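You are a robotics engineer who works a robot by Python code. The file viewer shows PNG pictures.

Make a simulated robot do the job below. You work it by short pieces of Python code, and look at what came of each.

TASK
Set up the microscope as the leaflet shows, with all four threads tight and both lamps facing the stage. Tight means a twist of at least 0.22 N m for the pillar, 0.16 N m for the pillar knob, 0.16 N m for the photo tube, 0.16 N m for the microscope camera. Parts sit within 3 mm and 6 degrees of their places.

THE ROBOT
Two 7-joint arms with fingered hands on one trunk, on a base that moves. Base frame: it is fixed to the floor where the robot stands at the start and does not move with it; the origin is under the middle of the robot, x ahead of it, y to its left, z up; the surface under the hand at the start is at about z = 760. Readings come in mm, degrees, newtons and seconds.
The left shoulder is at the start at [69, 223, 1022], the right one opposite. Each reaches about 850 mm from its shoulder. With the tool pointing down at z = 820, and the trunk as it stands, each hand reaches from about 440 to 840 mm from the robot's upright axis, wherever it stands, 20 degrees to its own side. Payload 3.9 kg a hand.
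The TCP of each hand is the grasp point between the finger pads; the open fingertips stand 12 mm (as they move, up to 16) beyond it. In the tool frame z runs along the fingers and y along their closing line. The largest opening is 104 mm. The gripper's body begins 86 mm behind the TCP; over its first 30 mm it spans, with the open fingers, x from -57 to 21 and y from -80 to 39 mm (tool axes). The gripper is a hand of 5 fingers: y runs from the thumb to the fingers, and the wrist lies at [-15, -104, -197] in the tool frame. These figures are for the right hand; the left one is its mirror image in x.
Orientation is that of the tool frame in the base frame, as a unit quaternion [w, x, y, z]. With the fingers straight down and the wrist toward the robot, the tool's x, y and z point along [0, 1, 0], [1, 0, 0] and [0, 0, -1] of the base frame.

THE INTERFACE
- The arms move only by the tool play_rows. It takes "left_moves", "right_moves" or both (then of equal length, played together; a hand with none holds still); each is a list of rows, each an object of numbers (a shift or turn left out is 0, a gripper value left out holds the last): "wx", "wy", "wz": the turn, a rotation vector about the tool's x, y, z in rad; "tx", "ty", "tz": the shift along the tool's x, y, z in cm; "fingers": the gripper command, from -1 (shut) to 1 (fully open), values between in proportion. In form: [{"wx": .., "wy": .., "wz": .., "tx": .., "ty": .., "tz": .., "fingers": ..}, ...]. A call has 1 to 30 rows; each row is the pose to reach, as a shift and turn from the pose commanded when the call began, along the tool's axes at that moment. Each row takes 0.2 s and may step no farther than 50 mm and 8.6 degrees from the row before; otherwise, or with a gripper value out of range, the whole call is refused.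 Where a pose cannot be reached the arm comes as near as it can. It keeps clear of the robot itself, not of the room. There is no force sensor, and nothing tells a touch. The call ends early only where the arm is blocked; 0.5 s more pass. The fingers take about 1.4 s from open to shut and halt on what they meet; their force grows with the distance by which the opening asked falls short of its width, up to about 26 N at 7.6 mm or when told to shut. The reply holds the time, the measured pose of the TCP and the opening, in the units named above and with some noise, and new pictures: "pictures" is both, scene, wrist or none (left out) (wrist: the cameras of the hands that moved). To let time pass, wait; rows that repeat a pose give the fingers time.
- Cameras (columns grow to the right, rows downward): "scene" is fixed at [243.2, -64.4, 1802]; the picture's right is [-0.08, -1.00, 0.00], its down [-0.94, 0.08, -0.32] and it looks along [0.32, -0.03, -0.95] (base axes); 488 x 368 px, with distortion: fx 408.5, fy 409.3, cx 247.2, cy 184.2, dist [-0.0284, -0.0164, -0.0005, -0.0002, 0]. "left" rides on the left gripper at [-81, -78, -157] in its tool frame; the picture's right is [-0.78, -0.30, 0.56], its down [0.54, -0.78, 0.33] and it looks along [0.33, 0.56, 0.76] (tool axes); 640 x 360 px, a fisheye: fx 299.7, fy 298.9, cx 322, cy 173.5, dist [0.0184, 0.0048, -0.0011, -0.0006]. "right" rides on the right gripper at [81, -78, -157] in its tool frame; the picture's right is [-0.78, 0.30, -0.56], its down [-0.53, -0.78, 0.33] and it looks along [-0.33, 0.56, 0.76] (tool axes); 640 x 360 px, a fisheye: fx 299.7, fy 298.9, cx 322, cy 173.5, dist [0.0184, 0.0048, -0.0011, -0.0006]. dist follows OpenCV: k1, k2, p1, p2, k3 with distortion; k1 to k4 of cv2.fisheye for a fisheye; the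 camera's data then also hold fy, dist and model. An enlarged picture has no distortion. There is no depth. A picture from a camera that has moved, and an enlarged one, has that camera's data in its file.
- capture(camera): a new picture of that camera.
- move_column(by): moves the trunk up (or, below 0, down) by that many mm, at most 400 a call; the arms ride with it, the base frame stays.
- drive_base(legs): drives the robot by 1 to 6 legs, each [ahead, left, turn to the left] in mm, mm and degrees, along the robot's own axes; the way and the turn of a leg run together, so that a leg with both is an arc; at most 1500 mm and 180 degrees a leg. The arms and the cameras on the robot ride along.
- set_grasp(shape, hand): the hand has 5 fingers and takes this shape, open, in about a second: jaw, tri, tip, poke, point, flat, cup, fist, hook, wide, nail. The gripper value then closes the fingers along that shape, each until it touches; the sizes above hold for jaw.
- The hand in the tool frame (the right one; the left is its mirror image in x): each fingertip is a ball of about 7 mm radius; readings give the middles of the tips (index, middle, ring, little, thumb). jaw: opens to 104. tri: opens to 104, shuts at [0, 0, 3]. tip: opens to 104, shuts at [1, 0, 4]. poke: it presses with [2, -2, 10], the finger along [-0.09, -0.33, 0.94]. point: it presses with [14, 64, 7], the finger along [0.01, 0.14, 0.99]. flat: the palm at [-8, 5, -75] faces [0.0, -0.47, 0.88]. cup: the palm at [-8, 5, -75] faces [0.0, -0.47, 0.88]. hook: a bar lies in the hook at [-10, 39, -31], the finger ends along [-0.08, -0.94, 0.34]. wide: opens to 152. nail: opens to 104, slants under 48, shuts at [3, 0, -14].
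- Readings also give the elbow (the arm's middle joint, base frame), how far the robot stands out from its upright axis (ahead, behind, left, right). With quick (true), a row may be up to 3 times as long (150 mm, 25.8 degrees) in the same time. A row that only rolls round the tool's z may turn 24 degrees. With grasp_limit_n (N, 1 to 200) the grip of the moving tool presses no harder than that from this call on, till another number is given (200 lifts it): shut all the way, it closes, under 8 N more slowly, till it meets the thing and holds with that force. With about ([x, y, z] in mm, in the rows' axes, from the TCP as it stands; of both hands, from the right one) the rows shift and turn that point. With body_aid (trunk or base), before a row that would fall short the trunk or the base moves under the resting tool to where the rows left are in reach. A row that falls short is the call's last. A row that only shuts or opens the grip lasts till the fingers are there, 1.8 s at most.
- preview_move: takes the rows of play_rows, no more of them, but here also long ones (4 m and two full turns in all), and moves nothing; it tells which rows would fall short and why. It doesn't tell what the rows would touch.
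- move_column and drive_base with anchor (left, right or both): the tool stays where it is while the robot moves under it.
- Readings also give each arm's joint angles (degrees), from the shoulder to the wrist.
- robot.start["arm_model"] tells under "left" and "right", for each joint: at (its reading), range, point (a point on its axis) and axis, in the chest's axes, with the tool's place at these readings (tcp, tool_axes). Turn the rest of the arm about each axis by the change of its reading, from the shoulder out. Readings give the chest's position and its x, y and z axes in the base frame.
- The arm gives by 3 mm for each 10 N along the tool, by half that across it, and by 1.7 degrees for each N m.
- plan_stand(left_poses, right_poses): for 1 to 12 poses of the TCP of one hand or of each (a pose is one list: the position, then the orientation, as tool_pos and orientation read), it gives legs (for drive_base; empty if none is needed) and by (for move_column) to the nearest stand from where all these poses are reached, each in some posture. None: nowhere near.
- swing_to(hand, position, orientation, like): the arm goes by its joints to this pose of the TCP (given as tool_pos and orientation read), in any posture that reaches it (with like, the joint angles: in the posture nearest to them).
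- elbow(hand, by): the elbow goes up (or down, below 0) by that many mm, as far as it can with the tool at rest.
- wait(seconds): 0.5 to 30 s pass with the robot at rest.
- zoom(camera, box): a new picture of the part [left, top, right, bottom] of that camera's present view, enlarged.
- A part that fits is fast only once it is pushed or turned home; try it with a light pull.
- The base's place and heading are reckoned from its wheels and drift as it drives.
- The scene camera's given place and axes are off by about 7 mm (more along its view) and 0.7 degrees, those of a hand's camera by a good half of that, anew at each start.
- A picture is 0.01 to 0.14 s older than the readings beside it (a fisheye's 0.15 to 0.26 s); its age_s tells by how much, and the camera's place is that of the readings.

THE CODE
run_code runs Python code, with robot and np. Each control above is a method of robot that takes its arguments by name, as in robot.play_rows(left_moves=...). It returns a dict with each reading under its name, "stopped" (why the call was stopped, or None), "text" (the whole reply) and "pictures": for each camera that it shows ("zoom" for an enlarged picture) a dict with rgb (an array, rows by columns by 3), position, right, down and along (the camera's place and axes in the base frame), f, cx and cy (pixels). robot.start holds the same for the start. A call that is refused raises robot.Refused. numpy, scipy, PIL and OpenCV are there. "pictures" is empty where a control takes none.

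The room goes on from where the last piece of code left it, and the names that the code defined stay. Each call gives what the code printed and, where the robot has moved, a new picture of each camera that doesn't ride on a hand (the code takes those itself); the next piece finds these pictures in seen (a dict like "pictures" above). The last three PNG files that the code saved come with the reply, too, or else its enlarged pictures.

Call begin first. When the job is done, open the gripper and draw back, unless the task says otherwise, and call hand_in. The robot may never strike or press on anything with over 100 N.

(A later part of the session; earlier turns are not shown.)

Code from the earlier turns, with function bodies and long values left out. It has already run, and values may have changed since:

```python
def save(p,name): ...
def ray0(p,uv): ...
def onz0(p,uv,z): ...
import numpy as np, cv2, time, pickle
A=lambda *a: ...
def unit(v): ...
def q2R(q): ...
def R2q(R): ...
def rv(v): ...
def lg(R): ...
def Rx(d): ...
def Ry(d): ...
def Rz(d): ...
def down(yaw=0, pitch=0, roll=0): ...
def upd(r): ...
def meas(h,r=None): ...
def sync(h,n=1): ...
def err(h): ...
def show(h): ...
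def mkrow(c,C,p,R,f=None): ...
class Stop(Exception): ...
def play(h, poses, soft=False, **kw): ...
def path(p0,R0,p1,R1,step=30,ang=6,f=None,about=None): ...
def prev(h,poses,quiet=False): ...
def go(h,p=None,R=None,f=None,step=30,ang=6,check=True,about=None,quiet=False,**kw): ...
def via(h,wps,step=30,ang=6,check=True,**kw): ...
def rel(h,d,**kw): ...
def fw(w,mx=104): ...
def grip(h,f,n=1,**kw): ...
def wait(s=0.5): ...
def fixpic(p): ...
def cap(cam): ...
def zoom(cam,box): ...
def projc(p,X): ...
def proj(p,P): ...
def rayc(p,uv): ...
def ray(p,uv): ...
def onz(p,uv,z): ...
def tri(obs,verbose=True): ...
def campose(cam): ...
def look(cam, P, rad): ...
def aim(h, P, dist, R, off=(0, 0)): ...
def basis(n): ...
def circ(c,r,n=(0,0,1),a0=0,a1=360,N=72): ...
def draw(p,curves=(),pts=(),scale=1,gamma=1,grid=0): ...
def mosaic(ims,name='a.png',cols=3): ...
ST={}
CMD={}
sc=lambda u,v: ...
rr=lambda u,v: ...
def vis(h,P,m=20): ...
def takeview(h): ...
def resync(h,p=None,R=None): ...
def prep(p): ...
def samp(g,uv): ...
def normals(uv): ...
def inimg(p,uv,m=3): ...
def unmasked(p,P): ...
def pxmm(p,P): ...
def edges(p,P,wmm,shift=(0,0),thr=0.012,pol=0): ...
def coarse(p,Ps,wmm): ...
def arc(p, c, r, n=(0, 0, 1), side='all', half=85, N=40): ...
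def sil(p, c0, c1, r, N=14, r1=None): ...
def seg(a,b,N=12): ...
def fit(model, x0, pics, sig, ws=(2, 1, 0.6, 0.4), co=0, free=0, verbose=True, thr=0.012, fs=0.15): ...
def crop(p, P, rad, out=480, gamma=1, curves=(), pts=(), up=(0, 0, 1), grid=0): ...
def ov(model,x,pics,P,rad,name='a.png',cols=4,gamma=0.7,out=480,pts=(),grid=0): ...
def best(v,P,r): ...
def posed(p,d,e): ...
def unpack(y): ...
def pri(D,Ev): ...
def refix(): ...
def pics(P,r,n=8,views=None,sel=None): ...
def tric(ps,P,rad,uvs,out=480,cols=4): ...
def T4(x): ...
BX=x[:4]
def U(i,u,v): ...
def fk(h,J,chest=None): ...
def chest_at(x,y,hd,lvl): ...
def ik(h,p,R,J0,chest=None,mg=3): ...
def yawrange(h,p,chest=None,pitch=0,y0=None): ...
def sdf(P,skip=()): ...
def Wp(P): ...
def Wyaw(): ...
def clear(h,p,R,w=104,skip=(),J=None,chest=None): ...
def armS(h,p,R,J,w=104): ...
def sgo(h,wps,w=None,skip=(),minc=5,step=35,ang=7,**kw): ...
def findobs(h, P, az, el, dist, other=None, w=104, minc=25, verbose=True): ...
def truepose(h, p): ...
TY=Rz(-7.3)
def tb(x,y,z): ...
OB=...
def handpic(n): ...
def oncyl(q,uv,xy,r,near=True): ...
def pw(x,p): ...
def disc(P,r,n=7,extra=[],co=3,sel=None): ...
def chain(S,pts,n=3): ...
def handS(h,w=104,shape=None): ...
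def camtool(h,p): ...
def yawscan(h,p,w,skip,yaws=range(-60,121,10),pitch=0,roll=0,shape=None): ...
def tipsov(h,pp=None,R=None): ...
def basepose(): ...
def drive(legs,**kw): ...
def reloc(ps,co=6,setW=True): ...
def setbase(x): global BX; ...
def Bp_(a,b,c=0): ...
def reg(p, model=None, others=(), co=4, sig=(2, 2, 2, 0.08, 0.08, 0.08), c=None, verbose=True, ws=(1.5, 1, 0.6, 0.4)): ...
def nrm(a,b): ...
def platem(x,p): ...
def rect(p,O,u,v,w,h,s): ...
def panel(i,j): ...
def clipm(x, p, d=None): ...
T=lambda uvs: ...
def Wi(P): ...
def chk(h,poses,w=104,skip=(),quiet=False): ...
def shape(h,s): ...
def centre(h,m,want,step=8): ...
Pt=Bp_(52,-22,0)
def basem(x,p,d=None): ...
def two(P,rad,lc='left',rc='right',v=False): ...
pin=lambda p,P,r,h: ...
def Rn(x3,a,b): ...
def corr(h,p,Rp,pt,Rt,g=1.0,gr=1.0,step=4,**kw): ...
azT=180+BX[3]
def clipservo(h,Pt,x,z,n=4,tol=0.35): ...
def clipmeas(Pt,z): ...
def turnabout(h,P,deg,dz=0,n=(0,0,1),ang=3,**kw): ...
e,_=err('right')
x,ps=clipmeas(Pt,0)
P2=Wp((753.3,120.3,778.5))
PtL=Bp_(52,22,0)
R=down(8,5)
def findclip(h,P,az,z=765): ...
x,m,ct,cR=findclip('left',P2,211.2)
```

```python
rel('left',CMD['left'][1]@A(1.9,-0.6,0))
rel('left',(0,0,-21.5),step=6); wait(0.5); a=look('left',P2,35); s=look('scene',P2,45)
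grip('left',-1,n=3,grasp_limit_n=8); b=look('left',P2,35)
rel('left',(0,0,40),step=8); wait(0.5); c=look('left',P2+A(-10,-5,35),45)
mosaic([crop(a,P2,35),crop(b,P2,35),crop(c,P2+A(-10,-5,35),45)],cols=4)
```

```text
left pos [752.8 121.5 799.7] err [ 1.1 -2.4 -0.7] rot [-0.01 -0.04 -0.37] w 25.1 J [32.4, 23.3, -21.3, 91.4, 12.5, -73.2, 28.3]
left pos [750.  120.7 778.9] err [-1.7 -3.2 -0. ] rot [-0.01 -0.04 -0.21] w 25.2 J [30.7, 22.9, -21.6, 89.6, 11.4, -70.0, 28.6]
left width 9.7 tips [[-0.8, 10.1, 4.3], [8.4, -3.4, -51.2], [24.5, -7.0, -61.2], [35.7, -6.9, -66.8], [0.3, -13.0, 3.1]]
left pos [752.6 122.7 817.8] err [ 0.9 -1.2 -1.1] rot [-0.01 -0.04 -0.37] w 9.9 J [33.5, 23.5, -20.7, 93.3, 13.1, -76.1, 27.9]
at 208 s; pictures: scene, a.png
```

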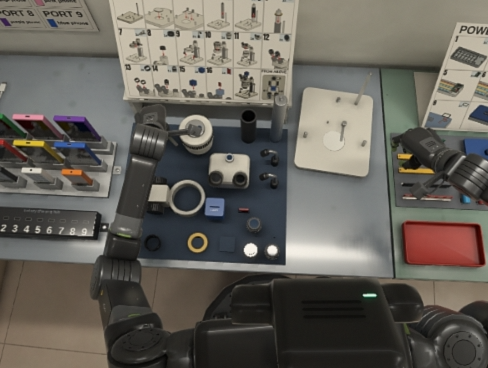

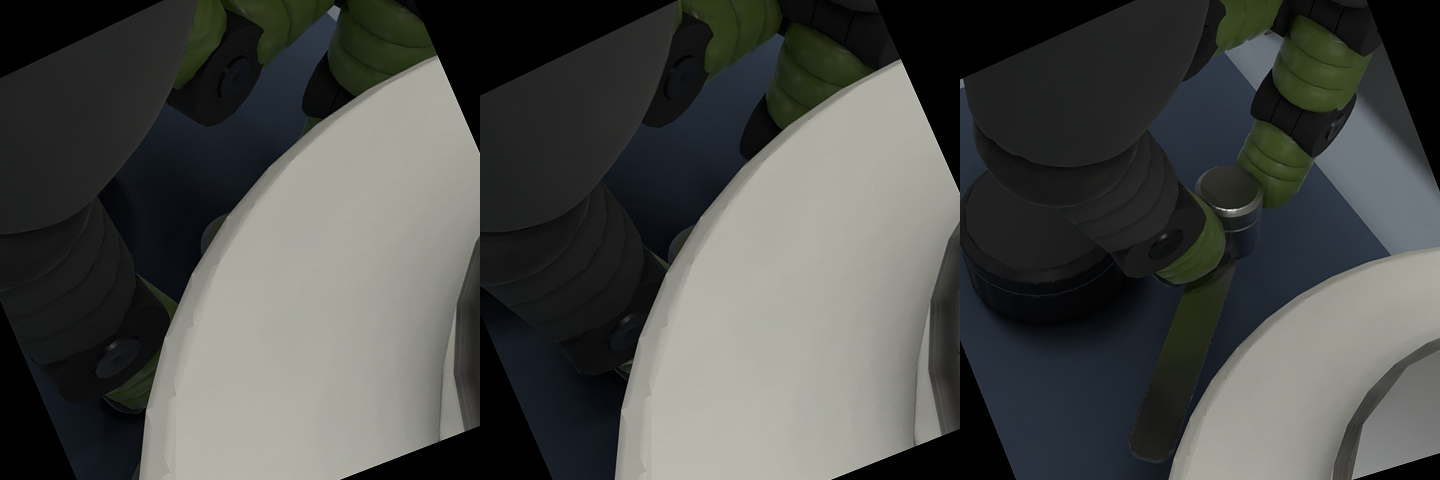

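```python
del OB['clip2']
c,C=CMD['left']; PS=A(520,-255,763); R=Rz(-50)@C
sgo('left',[(c+A(-8,0,50),None),(c+A(-40,0,120),None),((600,-100,930),R),(PS+A(0,0,130),R),(PS+A(0,0,30),R)],minc=8,step=25)
wait(0.5); pl=look('left',PS+A(-15,5,15),45); ps=look('scene',PS+A(-15,5,15),50); pr=look('right',PS+A(-15,5,15),45) if vis('right',PS) else ps
ct,cR=camtool('left',pl)
x=fit(clipm,[*(ct+cR@A(0,-1.5,13.3)),161,0,0],[pl],[1,1,0.5,5,3,3],co=3,thr=0.008); print('in tool',cR.T@(x[:3]-ct))
ov(clipm,x,[pl,ps,pr],PS+A(-15,5,15),45,out=640)
```

```text
clearance (16.6, 'table', 40, 29, 30) other arm 120
left pos [ 519.1 -257.8  793.2] err [-0.9 -2.8  0.2] rot [-0.01 -0.03  0.2 ] w 9.5 J [38.4, 8.2, -71.1, 110.1, 12.3, -77.1, 38.4]
fit [ 519.32 -258.58  780.87  167.58    0.18   -0.41] med [0.08] n [74] 
in tool [ 0.0024 -0.0176 13.2391]
at 215 s; pictures: scene, a.png
```

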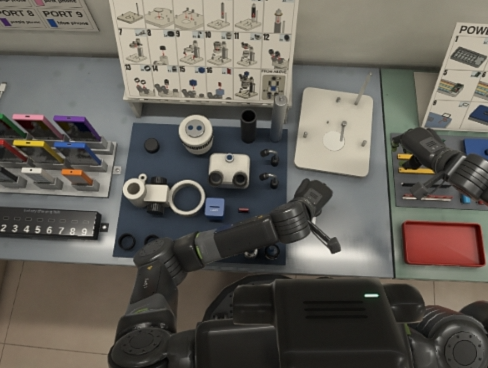

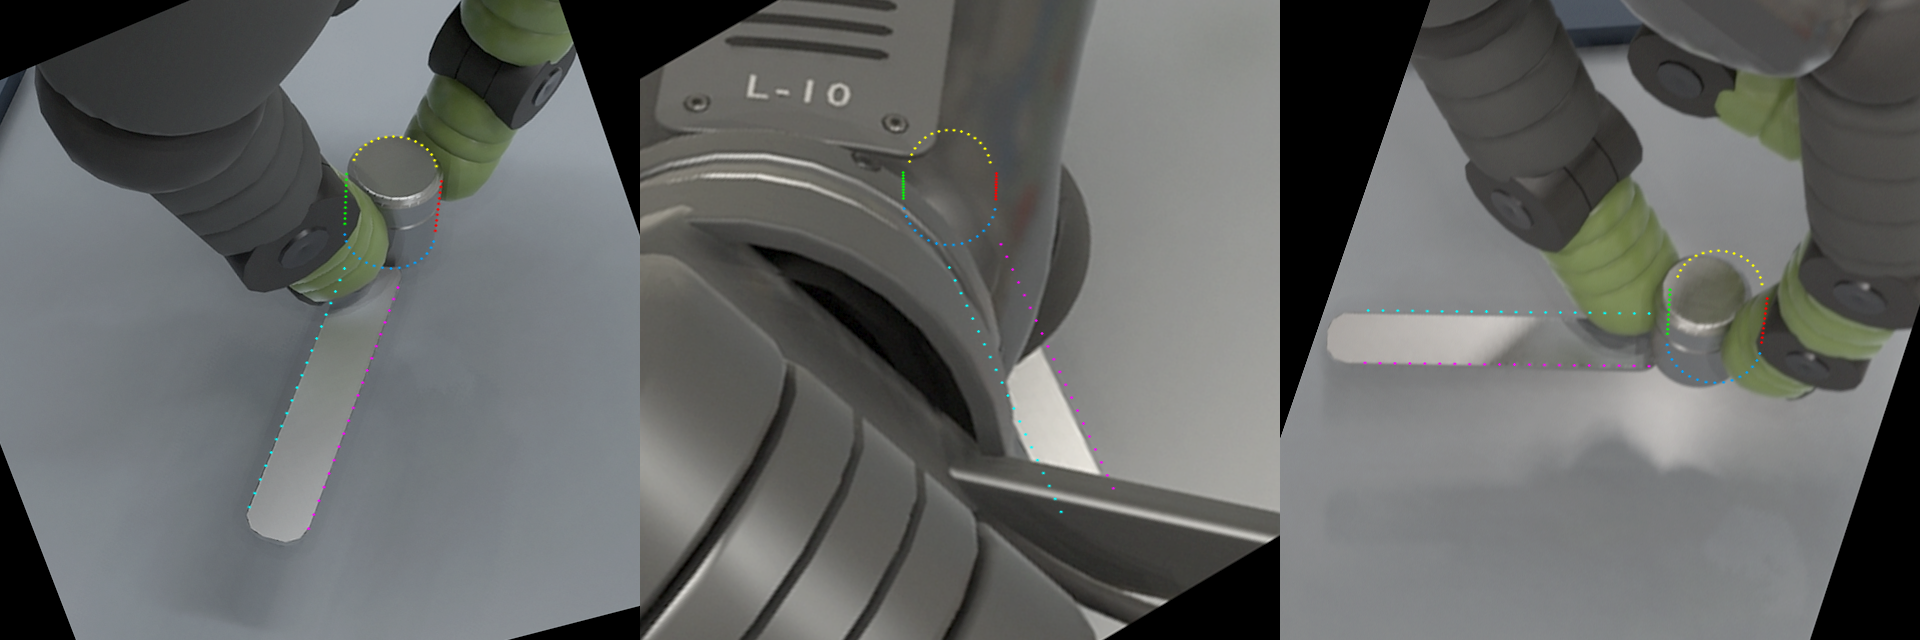

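```python
rel('left',(0,0,-18),step=5); grip('left',fw(24),n=2)
c,C=CMD['left']
sgo('left',[(c+A(0,0,60),None),(c+A(0,0,140),None),((580,0,980),down(-50,20))],minc=-2)
pc=A(519.3,-258.6,763); R=down(32)
sgo('right',[(pc+A(0,-20,110),R),(pc+A(1,2,33),R)],minc=8)
x,m,ct,cR=findclip('right',pc,167.6,z=763)
```

```text
left pos [ 518.5 -256.   775.2] err [-1.5 -1.   0.2] rot [-0.06  0.08  0.2 ] w 9.5 J [36.9, 8.8, -71.9, 108.1, 10.8, -74.2, 38.3]
left width 23.7 tips [[-0.5, 19.2, 3.3], [8.1, -4.0, -48.5], [25.5, -6.4, -55.7], [37.2, -7.4, -62.6], [0.1, -20.6, 2.8]]
clearance (27.9, 'table', 40, 0, 13) other arm 117
left pos [581.2   0.6 980. ] err [1.2 0.6 0. ] rot [ 0.12  0.09 -0.  ] w 23.7 J [35.0, 51.2, -24.6, 131.1, 67.4, -63.5, 4.7]
clearance (20.0, 'table', 0, 8, 9) other arm 229
right pos [ 519.2 -260.   797.5] err [-1.1 -3.4  1.5] rot [ 0.    0.   -0.15] w 23.6 J [86.6, 52.4, -120.3, 132.4, 22.4, -51.7, 75.8]
fit [ 518.73 -260.47  763.    167.6     0.      0.  ] med [0.11] n [7] 
hub in tool [ 0.0734 -1.7019 33.8122] z by reading 34.5 [[-0.2, 20.0, 3.9], [-8.4, -3.7, -46.8], [-25.4, -6.8, -56.1], [-35.8, -8.2, -62.6], [0.2, -20.1, 2.7]]
at 224 s; pictures: scene, a.png
```

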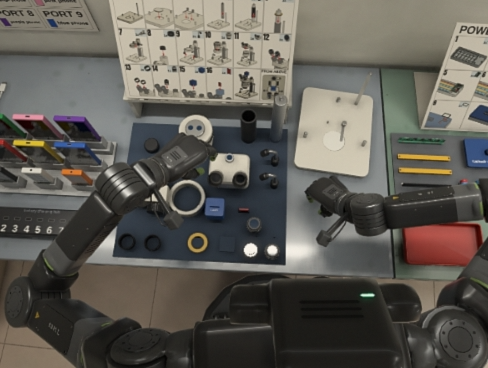

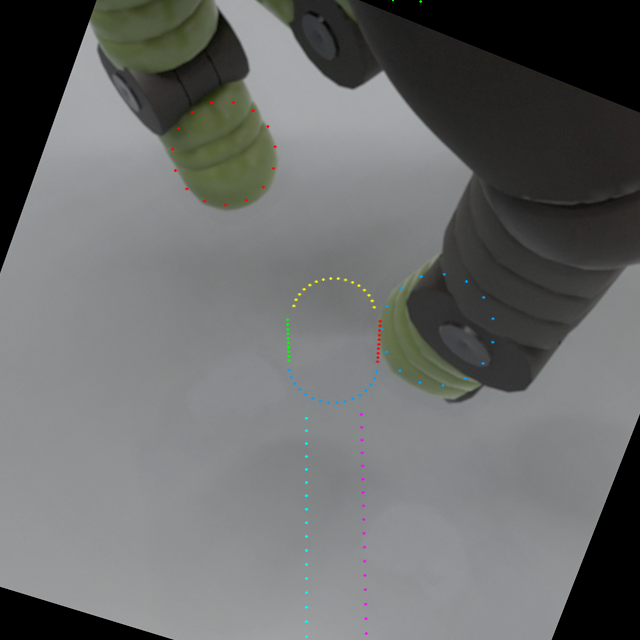

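```python
a=cap('left'); b=cap('right'); c=zoom('scene',[200,130,400,280])
mosaic([draw(a,scale=1.5,gamma=0.7),draw(b,scale=1.5,gamma=0.7),draw(c,scale=1.9,gamma=0.7)],cols=2)
```

```text
at 224 s; pictures: a.png
```

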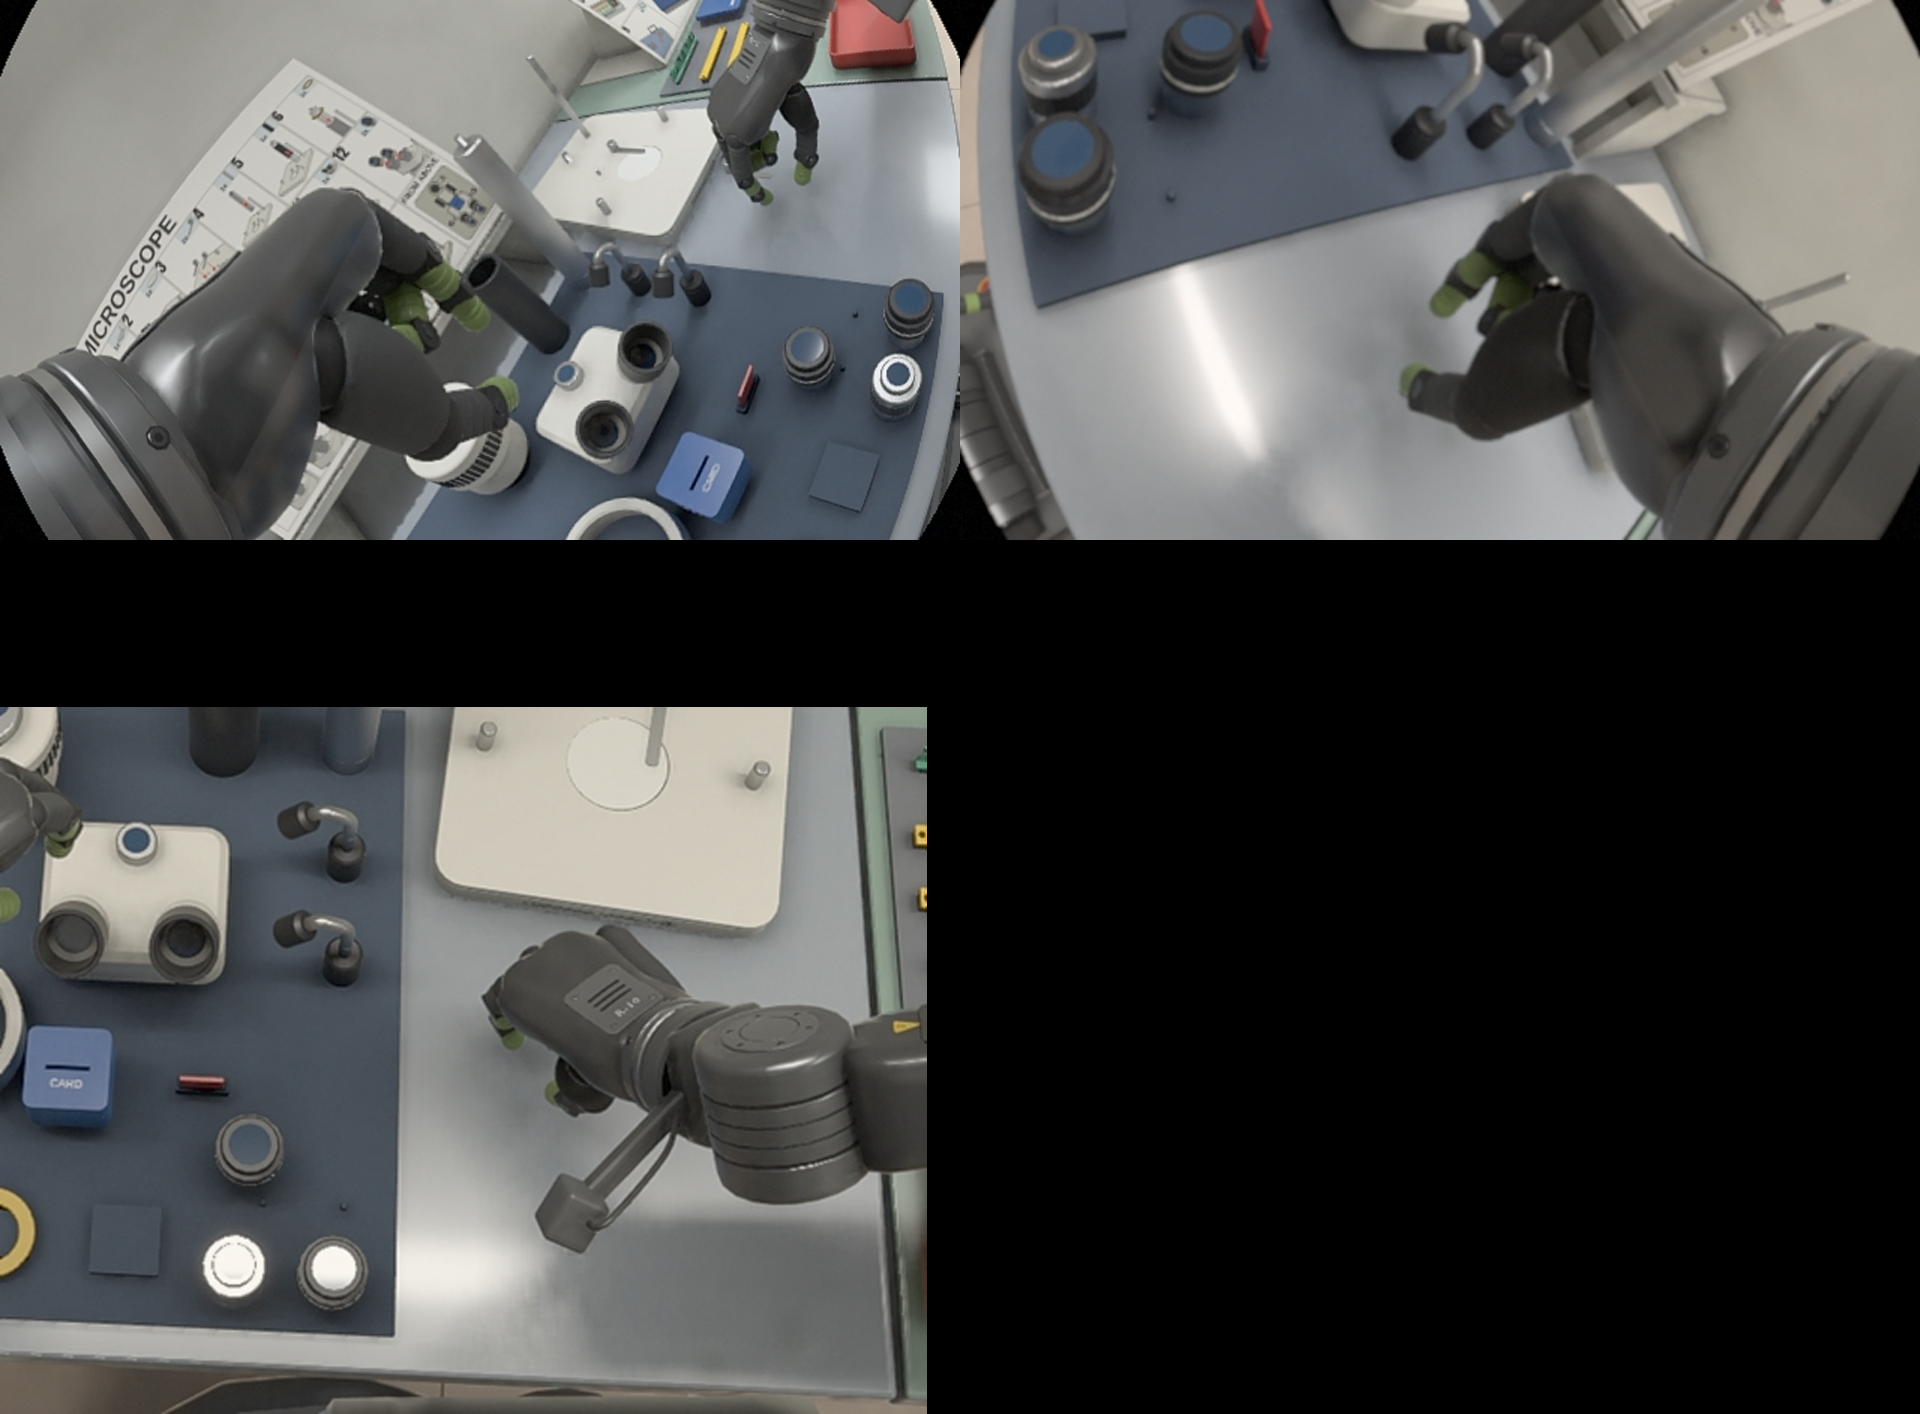

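```python
sgo('right',[(CMD['right'][0]+A(0,0,120),None),((560,-520,1000),down(20,10))],minc=8)
sgo('left',[((580,150,1040),down(-50,20))])
wait(0.5)
zz=[zoom('scene',b) for b in ([100,100,260,220],[240,80,400,200],[100,180,260,300],[240,180,400,300])]
mosaic([draw(z,scale=1.9,gamma=0.7) for z in zz],cols=2)
mosaic([draw(cap('left'),scale=1.5,gamma=0.7),draw(cap('right'),scale=1.5,gamma=0.7)],'b.png',cols=2)
```

```text
clearance (50.0, 'table', 0, 0, 12) other arm 204
right pos [ 561.9 -521.9  999.7] err [ 1.9 -1.9 -0.3] rot [-0.02  0.03 -0.22] w 23.6 J [120.9, 101.8, -108.2, 123.6, 87.4, -53.7, 4.1]
clearance (122.2, 'tubes', 40, 0, 5) other arm 493
left pos [ 577.6  150.1 1039.7] err [-2.4  0.1 -0.3] rot [ 0.03 -0.06  0.05] w 23.7 J [18.4, 73.1, 3.6, 119.8, 103.7, -60.6, -20.8]
at 231 s; pictures: scene, a.png, b.png
```

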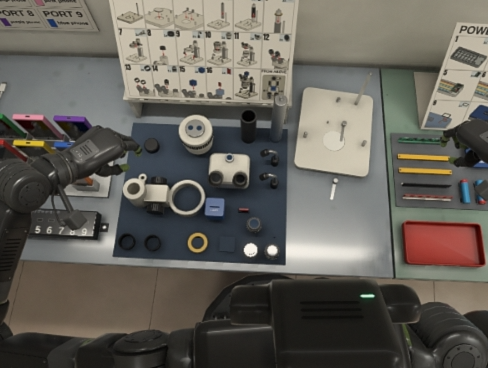

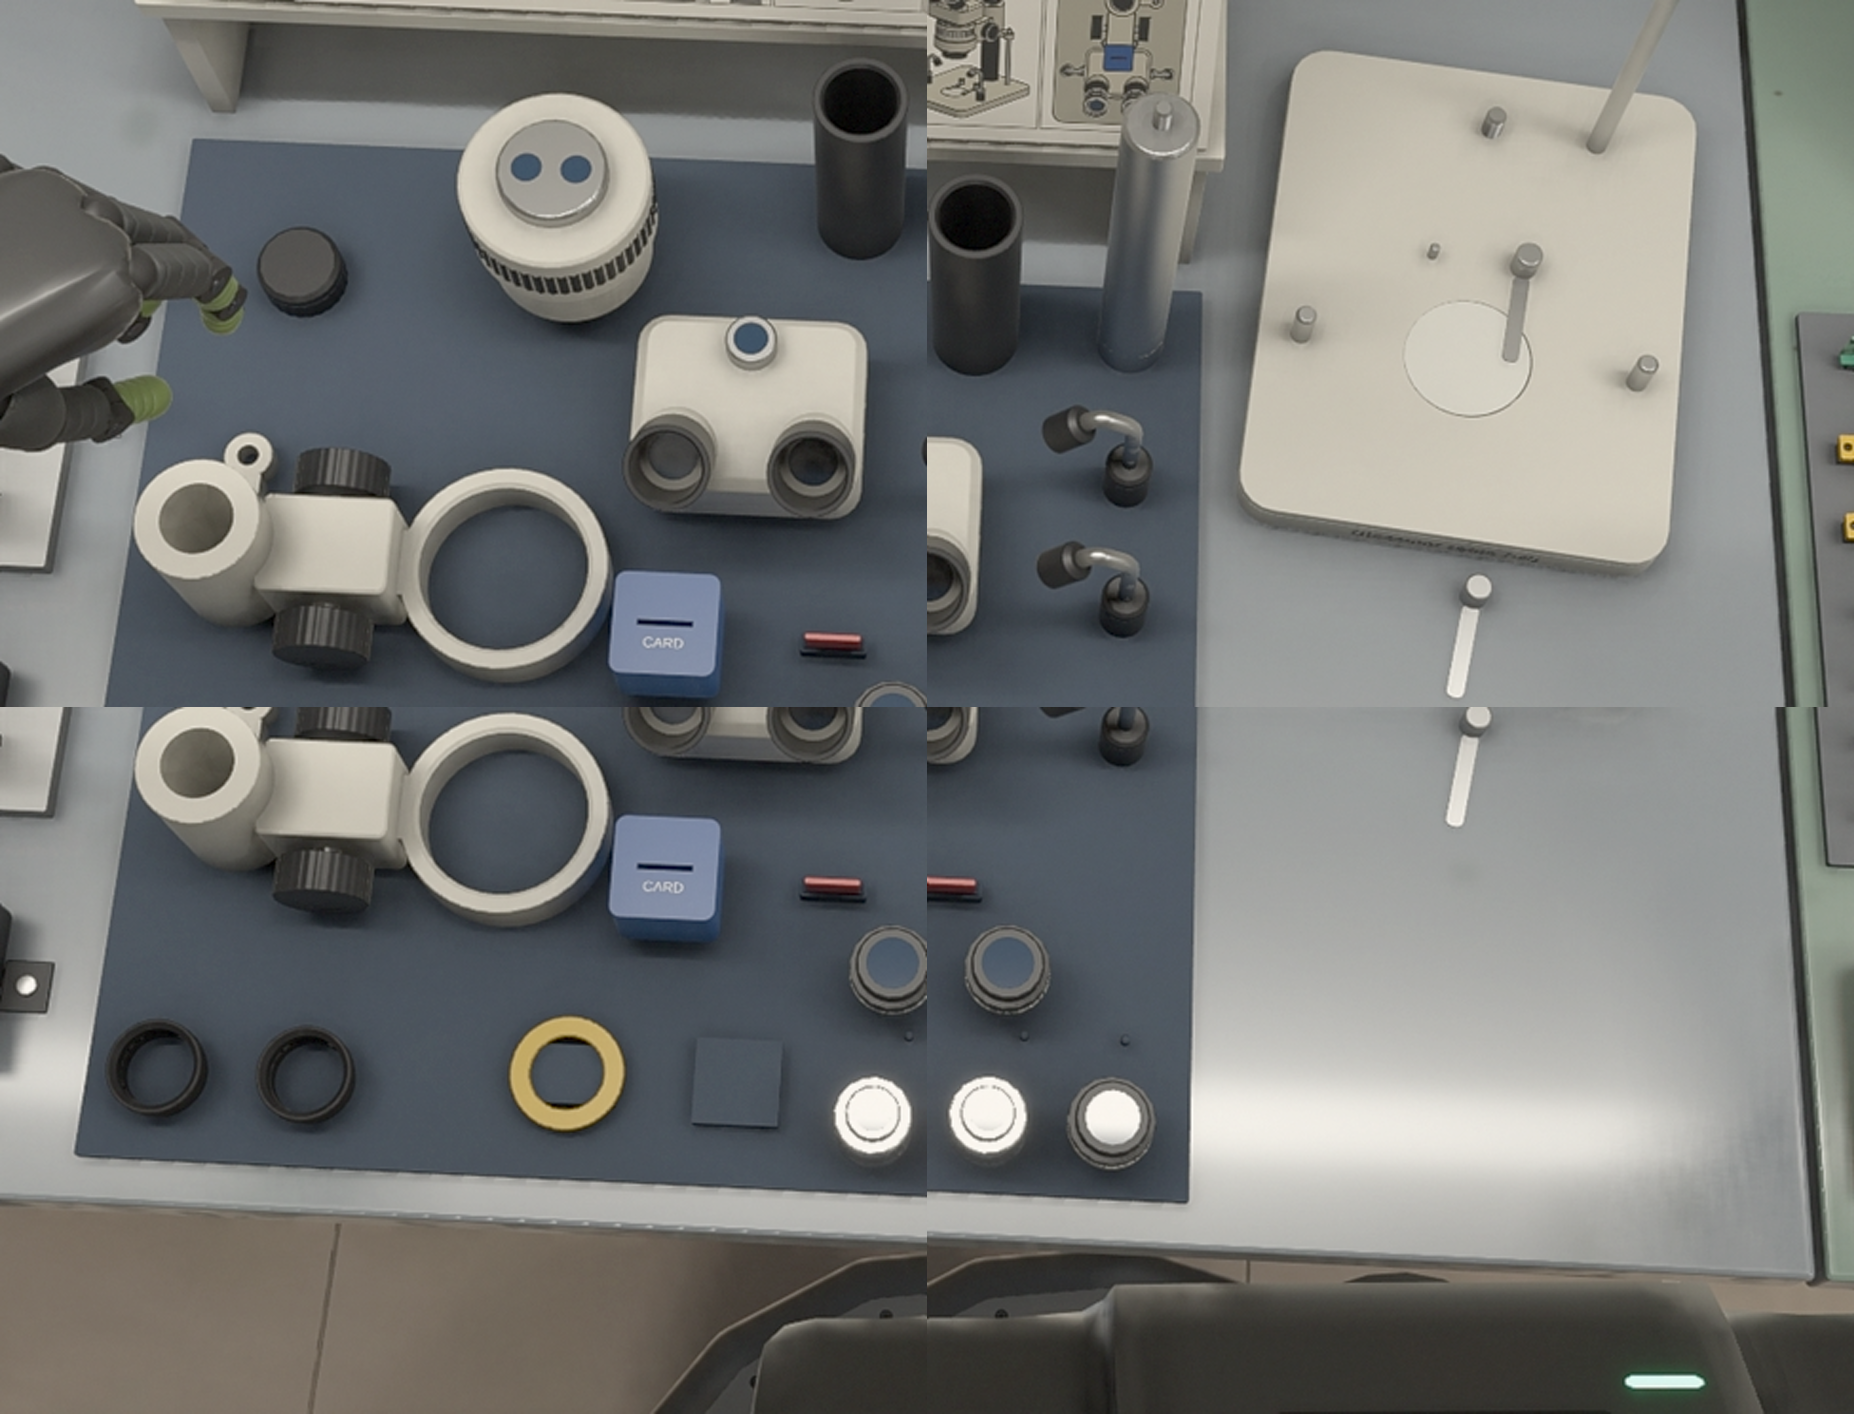

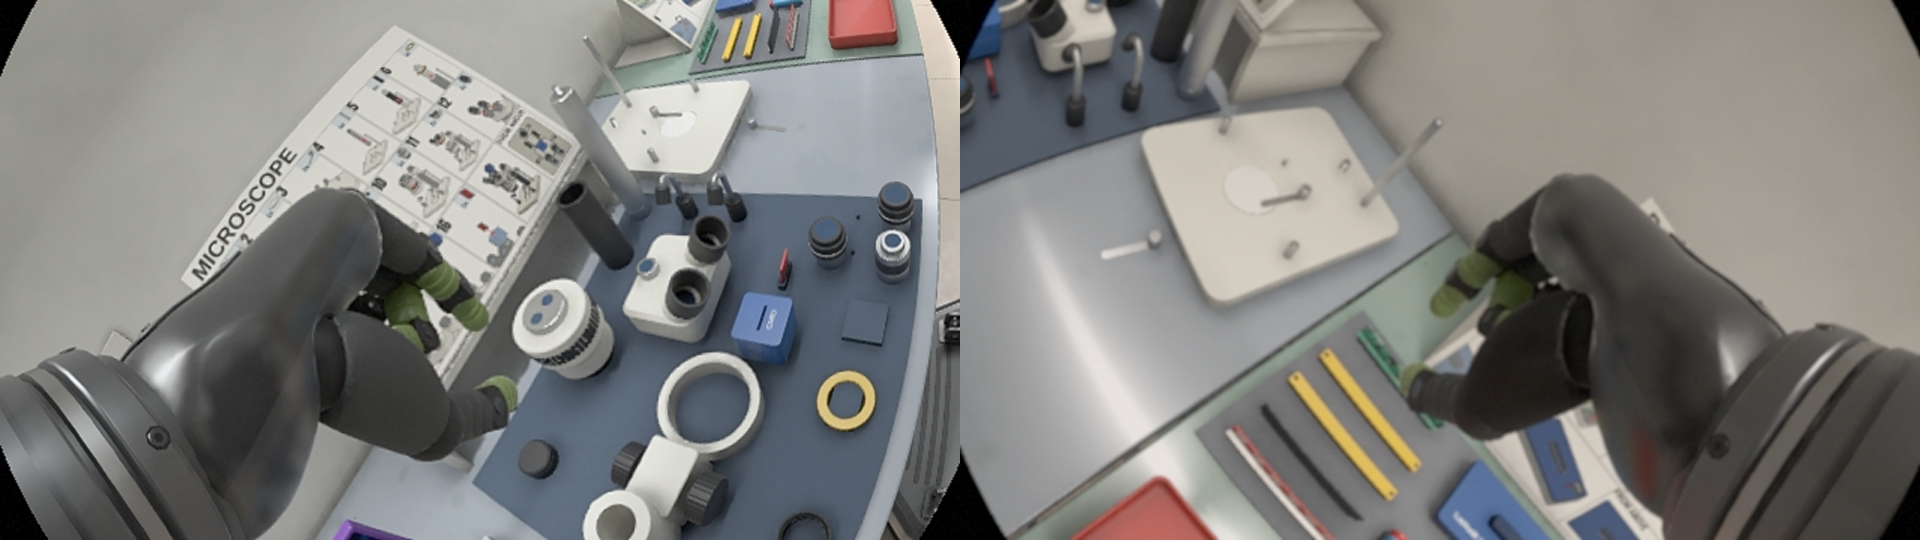

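```python
g=onz(zz[1],A(1477-927,588)/1.9,777); print(g)
ps=[look('scene',g,45),look('right',g,45),look('left',g,45)]
x=fit(clipm,[g[0],g[1],763,167,0,0],ps[:2],[4,4,2,5,0,0],co=4,thr=0.008); pc=x[:3].copy(); azc=x[3]
ov(clipm,x,ps,g+A(-15,0,-5),45,out=600)
print(Rz(-BX[3])@(pc-BX[:3]))
yawscan('right',pc+A(0,0,14),24,('table',),yaws=range(20,100,10))
for yaw in (50,60,70):
    R=down(yaw); J,ok=ik('right',PtL+A(0,0,14),Rz(azT-azc)@R,ST['r']['right_joint angles']); print(yaw,ok,J.round(),clear('right',PtL+A(0,0,14),Rz(azT-azc)@R,24,('cpL','stand','table'),J))
```

```text
[ 590.1033 -323.0119  777.    ]
fit [ 590.98 -324.19  761.07  161.76    0.      0.  ] med [0.1, 0.26] n [79, 88] 
[-112.677   -16.6282  -19.93  ]
[(20, -9.0, 'stand'), (30, -6.9, 'stand'), (40, -4.7, 'stand'), (50, -0.8, 'stand'), (60, 3.6, 'stand'), (70, 8.2, 'stand'), (80, 8.9, 'stand'), (90, 4.7, 'stand')]
50 True [  86.   38. -109.   67.  120.  -35.  -42.] (9.7, 'cpR', 42)
60 True [  84.   36. -106.   61.  128.  -43.  -59.] (7.4, 'cpR', 42)
70 True [  84.   33. -105.   53.  134.  -52.  -73.] (6.4, 'cpR', 42)
at 231 s; pictures: a.png
```

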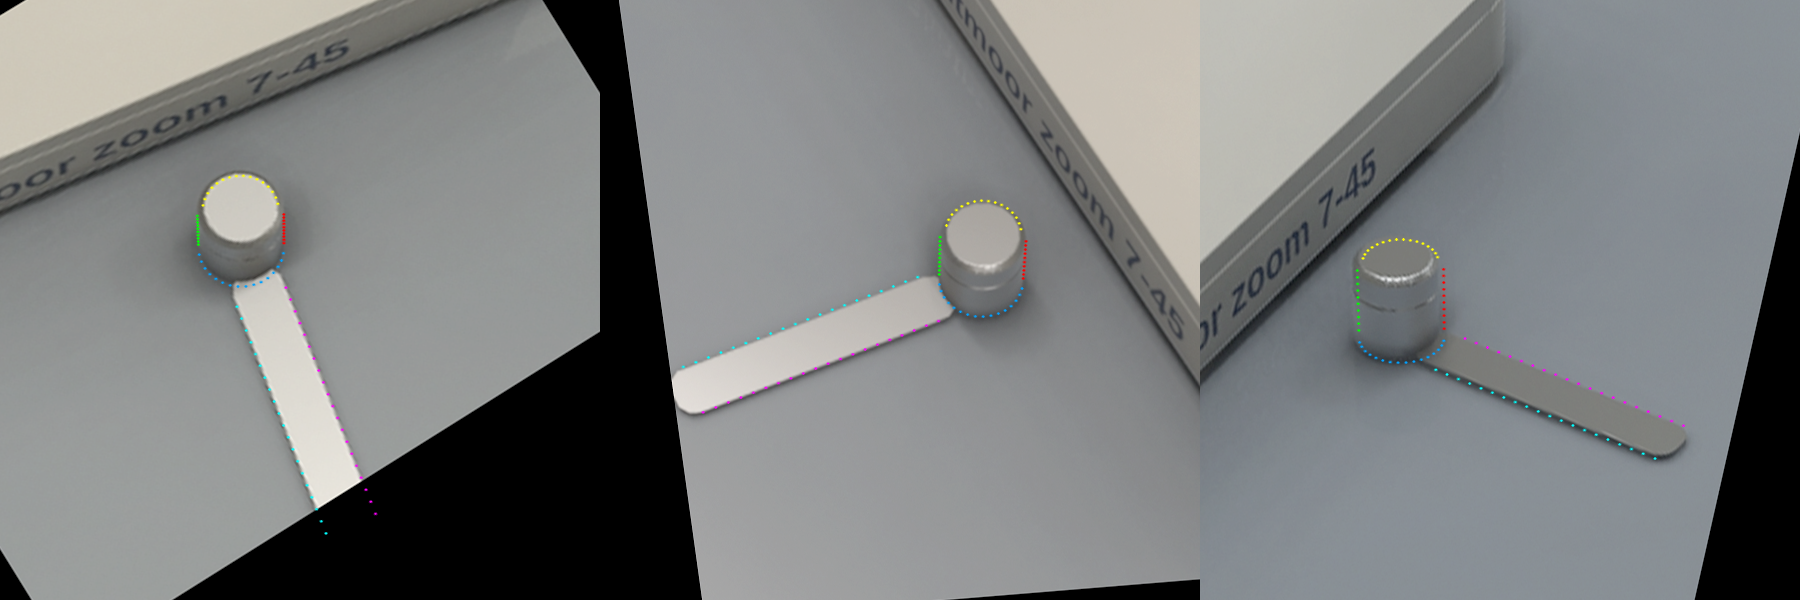

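```python
OB['table']=('box',A(390,47,708.5)+TY@A(400,0,0),TY,A(400,2000,53)); OB['mat']=('box',A(598,26,760),TY,A(189,220,5))
R=down(70); pc[2]=761.5
sgo('right',[(pc+A(0,0,130),R),(pc+A(1,2,36),R)],minc=8)
x,m,ct,cR=findclip('right',pc,azc,z=761.5)
centre('right',m,(0.2,0,22)); x,m,ct,cR=findclip('right',pc,azc,z=761.5)
```

```text
clearance (13.8, 'stand', 0, 10, 11) other arm 419
right pos [ 593.6 -323.9  798.4] err [ 1.6 -1.7  0.9] rot [-0.25 -0.07 -0.28] w 23.6 J [93.9, 57.0, -120.8, 105.3, 106.5, -27.7, -37.7]
fit [ 591.18 -325.97  761.48  162.05    0.      0.  ] med [0.08] n [92] 
hub in tool [ 1.2719 -1.9506 36.989 ] z by reading 36.799999999999955 [[-0.2, 20.0, 3.9], [-8.4, -3.7, -46.8], [-25.4, -6.8, -56.1], [-35.8, -8.2, -62.6], [0.2, -20.1, 2.7]]
right pos [ 590.8 -325.2  782.9] err [ 0.5 -1.5  0.4] rot [-0.25 -0.07 -0.28] w 23.6 J [91.7, 56.7, -120.8, 104.5, 105.9, -26.2, -38.6]
fit [ 592.26 -327.15  761.46  161.31    0.      0.  ] med [0.09] n [92] 
hub in tool [-1.0516  0.0694 22.2508] z by reading 21.799999999999955 [[-0.2, 20.0, 3.9], [-8.4, -3.7, -46.8], [-25.4, -6.8, -56.1], [-35.8, -8.2, -62.6], [0.2, -20.1, 2.7]]
at 236 s; pictures: scene, a.png
```

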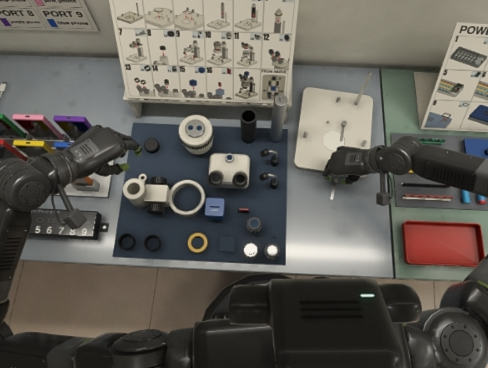

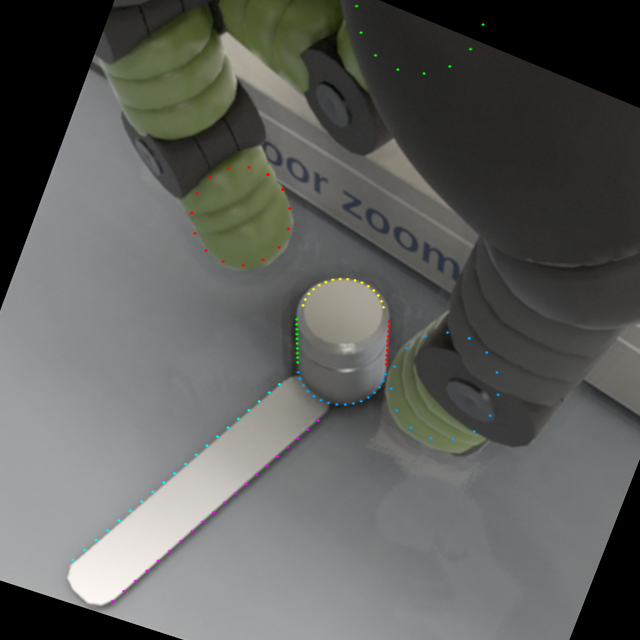

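```python
centre('right',m,(-0.2,0,13.3)); grip('right',-1,n=3,grasp_limit_n=8)
rel('right',(0,0,45),step=8); a=look('right',CMD['right'][0],45)
Pt=PtL; R=Rz(azT-161.6)@CMD['right'][1]
sgo('right',[(Pt+A(-20,0,70),R),(Pt+A(0,0,60),R),(Pt+A(-1,2,31),R)],skip=('cpL',),minc=4,step=25)
o=findobs('left',Pt+A(0,0,10),-48,22,480,minc=35)
sgo('left',[(o[0]+A(-20,40,70),o[1]),o],minc=25); wait(0.5)
ST['hid']=('cpR',)
Pv=Pt+A(-15,4,15); pl,pr=two(Pv,40,v=True)
x=fit(clipm,[*(meas('right')[0]-A(0,0,13)),166.4,0,0],[pl,pr],[3,3,3,5,5,5],co=3,thr=0.008); print(x[:3]-Pt)
ov(lambda x,p:clipm(x,p)+pin(p,Pt,2.5,9),x,[pl,pr],Pv,40,out=800)
```

```text
right pos [ 591.3 -324.9  774. ] err [ 0.2 -1.   0.4] rot [-0.25 -0.07 -0.28] w 23.6 J [90.1, 56.1, -120.4, 103.4, 106.1, -25.5, -39.5]
right width 7.2 tips [[0.1, 9.2, 2.9], [-9.3, -2.3, -56.2], [-23.8, -6.0, -63.9], [-35.7, -6.4, -69.1], [0.0, -11.9, 4.0]]
right pos [ 591.  -326.7  819.3] err [-0.1 -2.8  0.7] rot [-0.25 -0.07 -0.28] w 7.5 J [96.1, 58.6, -120.1, 107.4, 106.1, -30.0, -36.2]
clearance (20.0, 'stand', 0, 9, 10) other arm 436
right pos [ 760.2 -326.1  812. ] err [ 1.1 -2.6  0. ] rot [-0.23  0.03 -0.27] w 6.6 J [84.6, 34.4, -103.2, 56.3, 130.8, -52.6, -70.1]
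obs [642. -62. 949.] ((76.7, 'pillar', 0), 196, array([ 42.,  39., -48., 129.,  33., -58., -36.]), (50, -90)) 26
clearance (87.0, 'sleeve', 0, 11, 12) other arm 228
left pos [641.1 -63.6 948.9] err [-0.6 -1.6 -0. ] rot [-0.13  0.11 -0.26] w 23.7 J [40.1, 38.1, -45.8, 129.1, 32.8, -59.2, -38.0]
fit [-0.46 -0.46 -0.91  0.01 -0.    0.05] med [0.07] n [155] 
fit [-2.4  -0.86 -0.43  0.06  0.01 -0.01] med [0.09] n [147] 
fit [ 762.66 -327.54  799.17  161.74   -1.45   -1.17] med [0.16, 0.18] n [58, 79] 
[ 2.5348 -2.0563 18.1732]
at 247 s; pictures: scene, a.png
```

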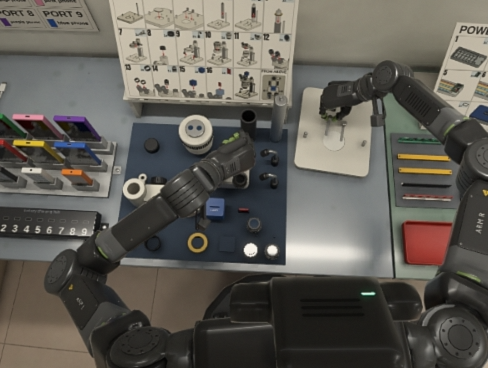

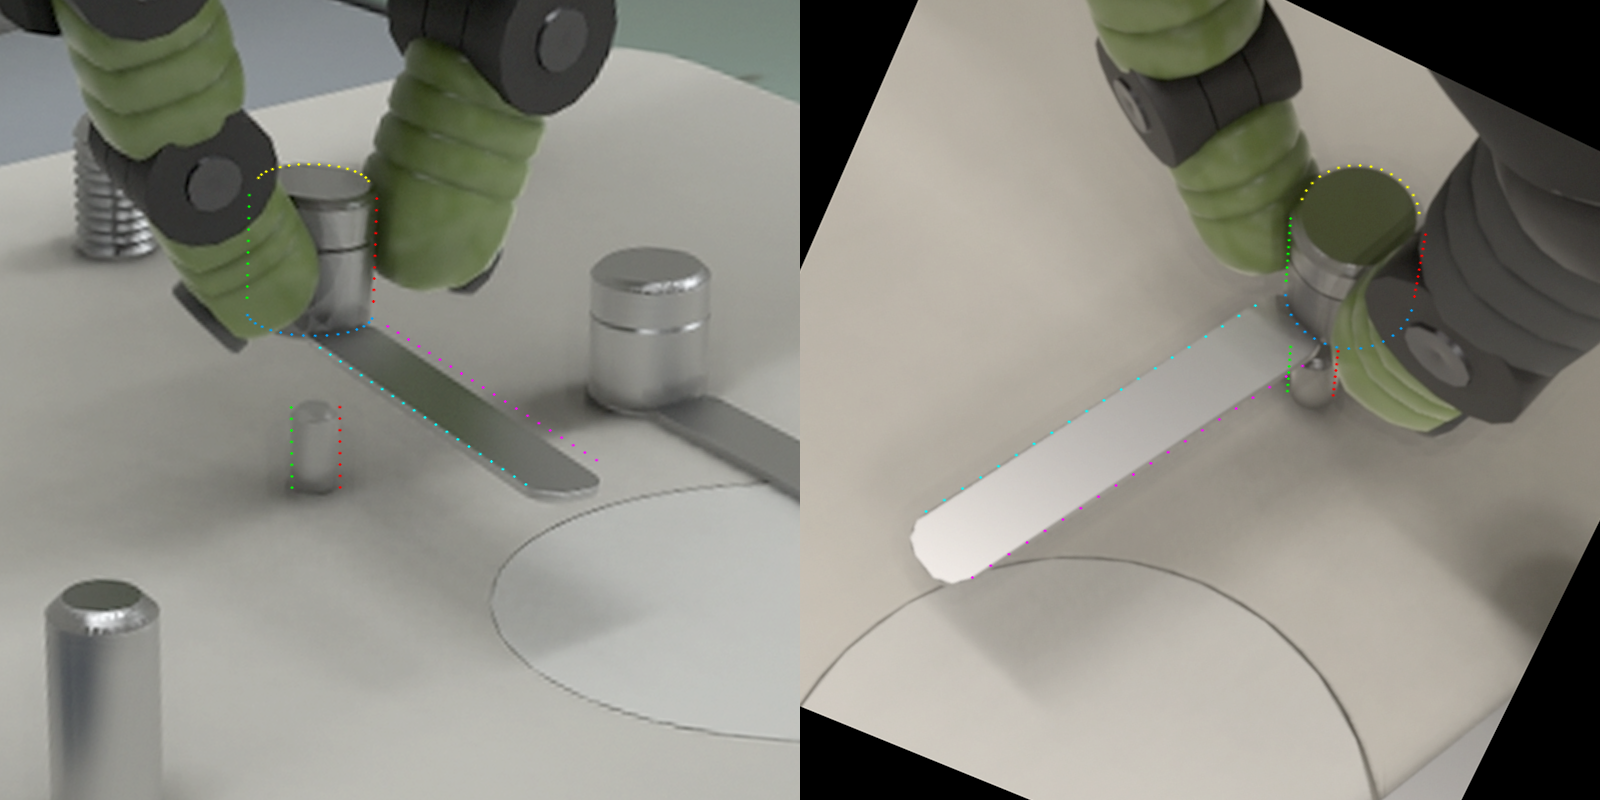

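```python
def score(model,x,ps,w=0.35):
    n=0;t=0
    for p in ps:
        for c in model(x,p):
            e,nn,ok,k=edges(p,c,w*1.5,thr=0.01); r=abs(((proj(p,c)-e)*nn).sum(1))/k; n+=(np.exp(-(r/0.2)**2)*ok).sum(); t+=len(c)
    return n/t
def mfit(model,x0,ps,sig,starts,**kw):
    b=None
    for d in starts:
        x=fit(model,A(x0)+A(d),ps,sig,verbose=False,**kw); s=score(model,x,ps)
        if b is None or s>b[0]: b=(s,x)
    print('best',round(b[0],2),b[1].round(2)); return b[1]
STs=[(0,0,0,a,t,u) for a in (0,-2) for t in (0,-3,3) for u in (0,2.5,-2.5)]
x=mfit(clipm,x,[pl,pr],[3,3,3,5,5,5],STs,ws=(1.2,.8,.5,.4),thr=0.008); print(x[:3]-Pt)
ov(lambda x,p:clipm(x,p)+pin(p,Pt,2.5,9),x,[pl,pr],Pv,40,out=800)
```

```text
best 0.5 [ 762.98 -327.2   798.85  161.91   -3.14   -2.86]
[ 2.8562 -1.72   17.8545]
at 247 s; pictures: a.png
```

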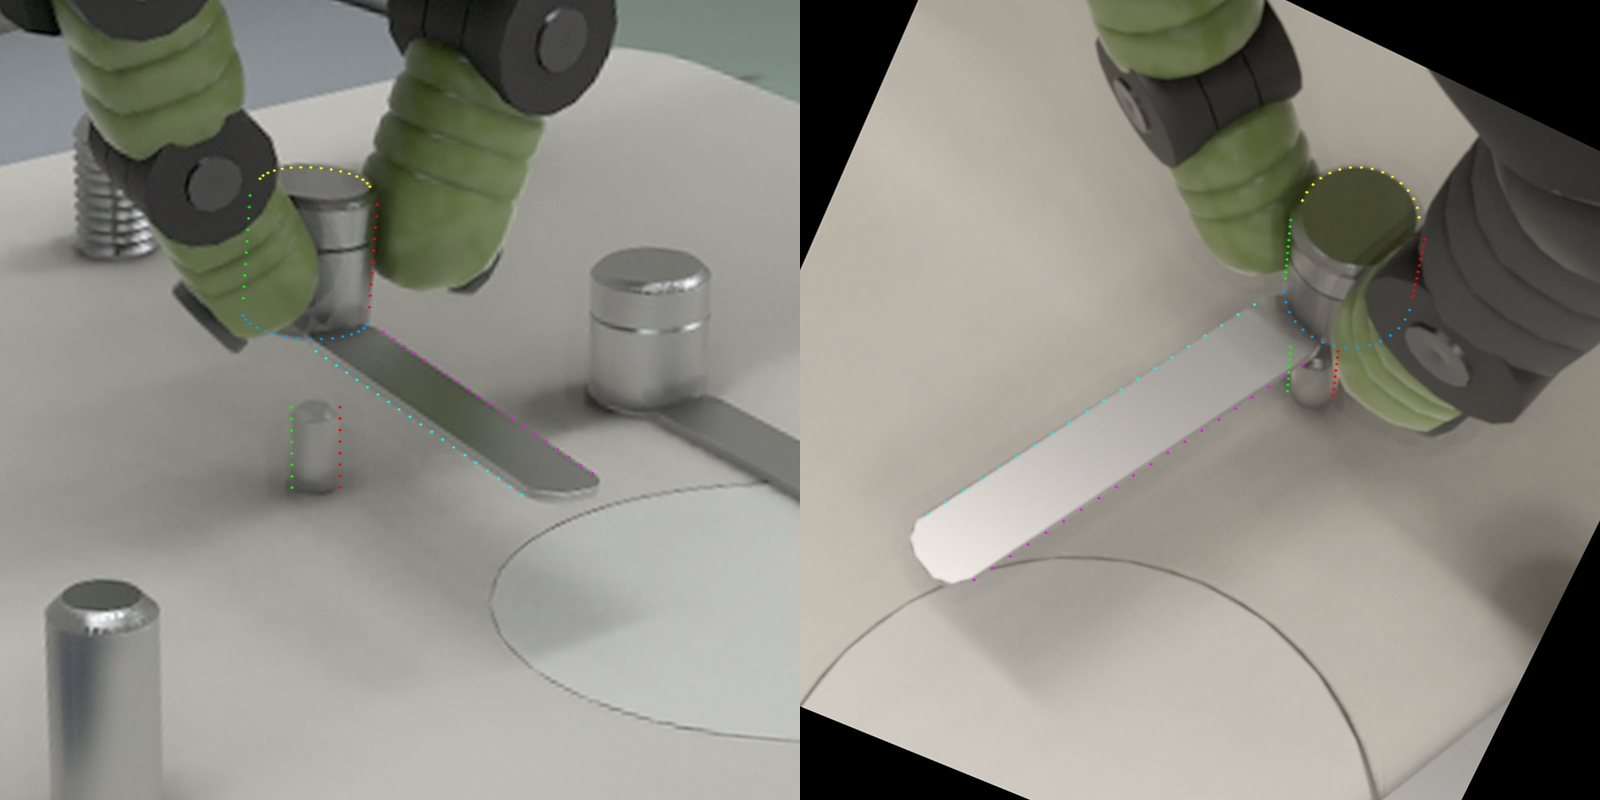

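```python
x=clipservo('right',Pt,x,11.5)
```

```text
right pos [ 757.6 -325.3  805.4] err [ 0.9 -3.9 -0.2] rot [-0.18  0.27 -0.12] w 7.2 J [84.4, 29.9, -103.6, 50.1, 130.1, -59.5, -72.7]
fit [ 759.15 -324.73  791.94  166.59    0.18    0.01] med [0.05, 0.07] n [74, 79] 
offset [-0.97  0.75 10.94] [0.2 0.2 0. ]
right pos [ 758.3 -325.   805.9] err [ 0.7 -2.9 -0.3] rot [-0.18  0.37  0.11] w 7.2 J [84.4, 29.8, -103.5, 49.7, 130.2, -59.8, -72.8]
fit [ 760.1  -325.84  792.75  166.63    0.02   -0.17] med [0.05, 0.08] n [71, 79] 
offset [-0.02 -0.35 11.75] [ 0.3  0.  -0.2]
right pos [ 757.8 -324.9  805.7] err [ 0.2 -3.2 -0.2] rot [-0.15 -0.09 -0.32] w 7.2 J [84.4, 30.2, -103.5, 50.5, 129.8, -58.8, -72.3]
fit [ 761.08 -325.43  792.31  166.05   -1.04    1.89] med [0.11, 0.09] n [71, 79] 
offset [ 0.95  0.05 11.31] [-0.3 -1.   1.9]
right pos [ 758.  -324.   805.9] err [ 1.2 -2.  -0.3] rot [-0.21  0.11 -0.16] w 6.1 J [83.9, 30.0, -102.7, 49.2, 130.7, -60.1, -73.4]
fit [ 760.27 -325.5   792.76  166.31   -0.41    1.61] med [0.13, 0.08] n [74, 75] 
offset [ 0.15 -0.02 11.76] [-0.  -0.4  1.6]
at 253 s; pictures: scene, a.png
```

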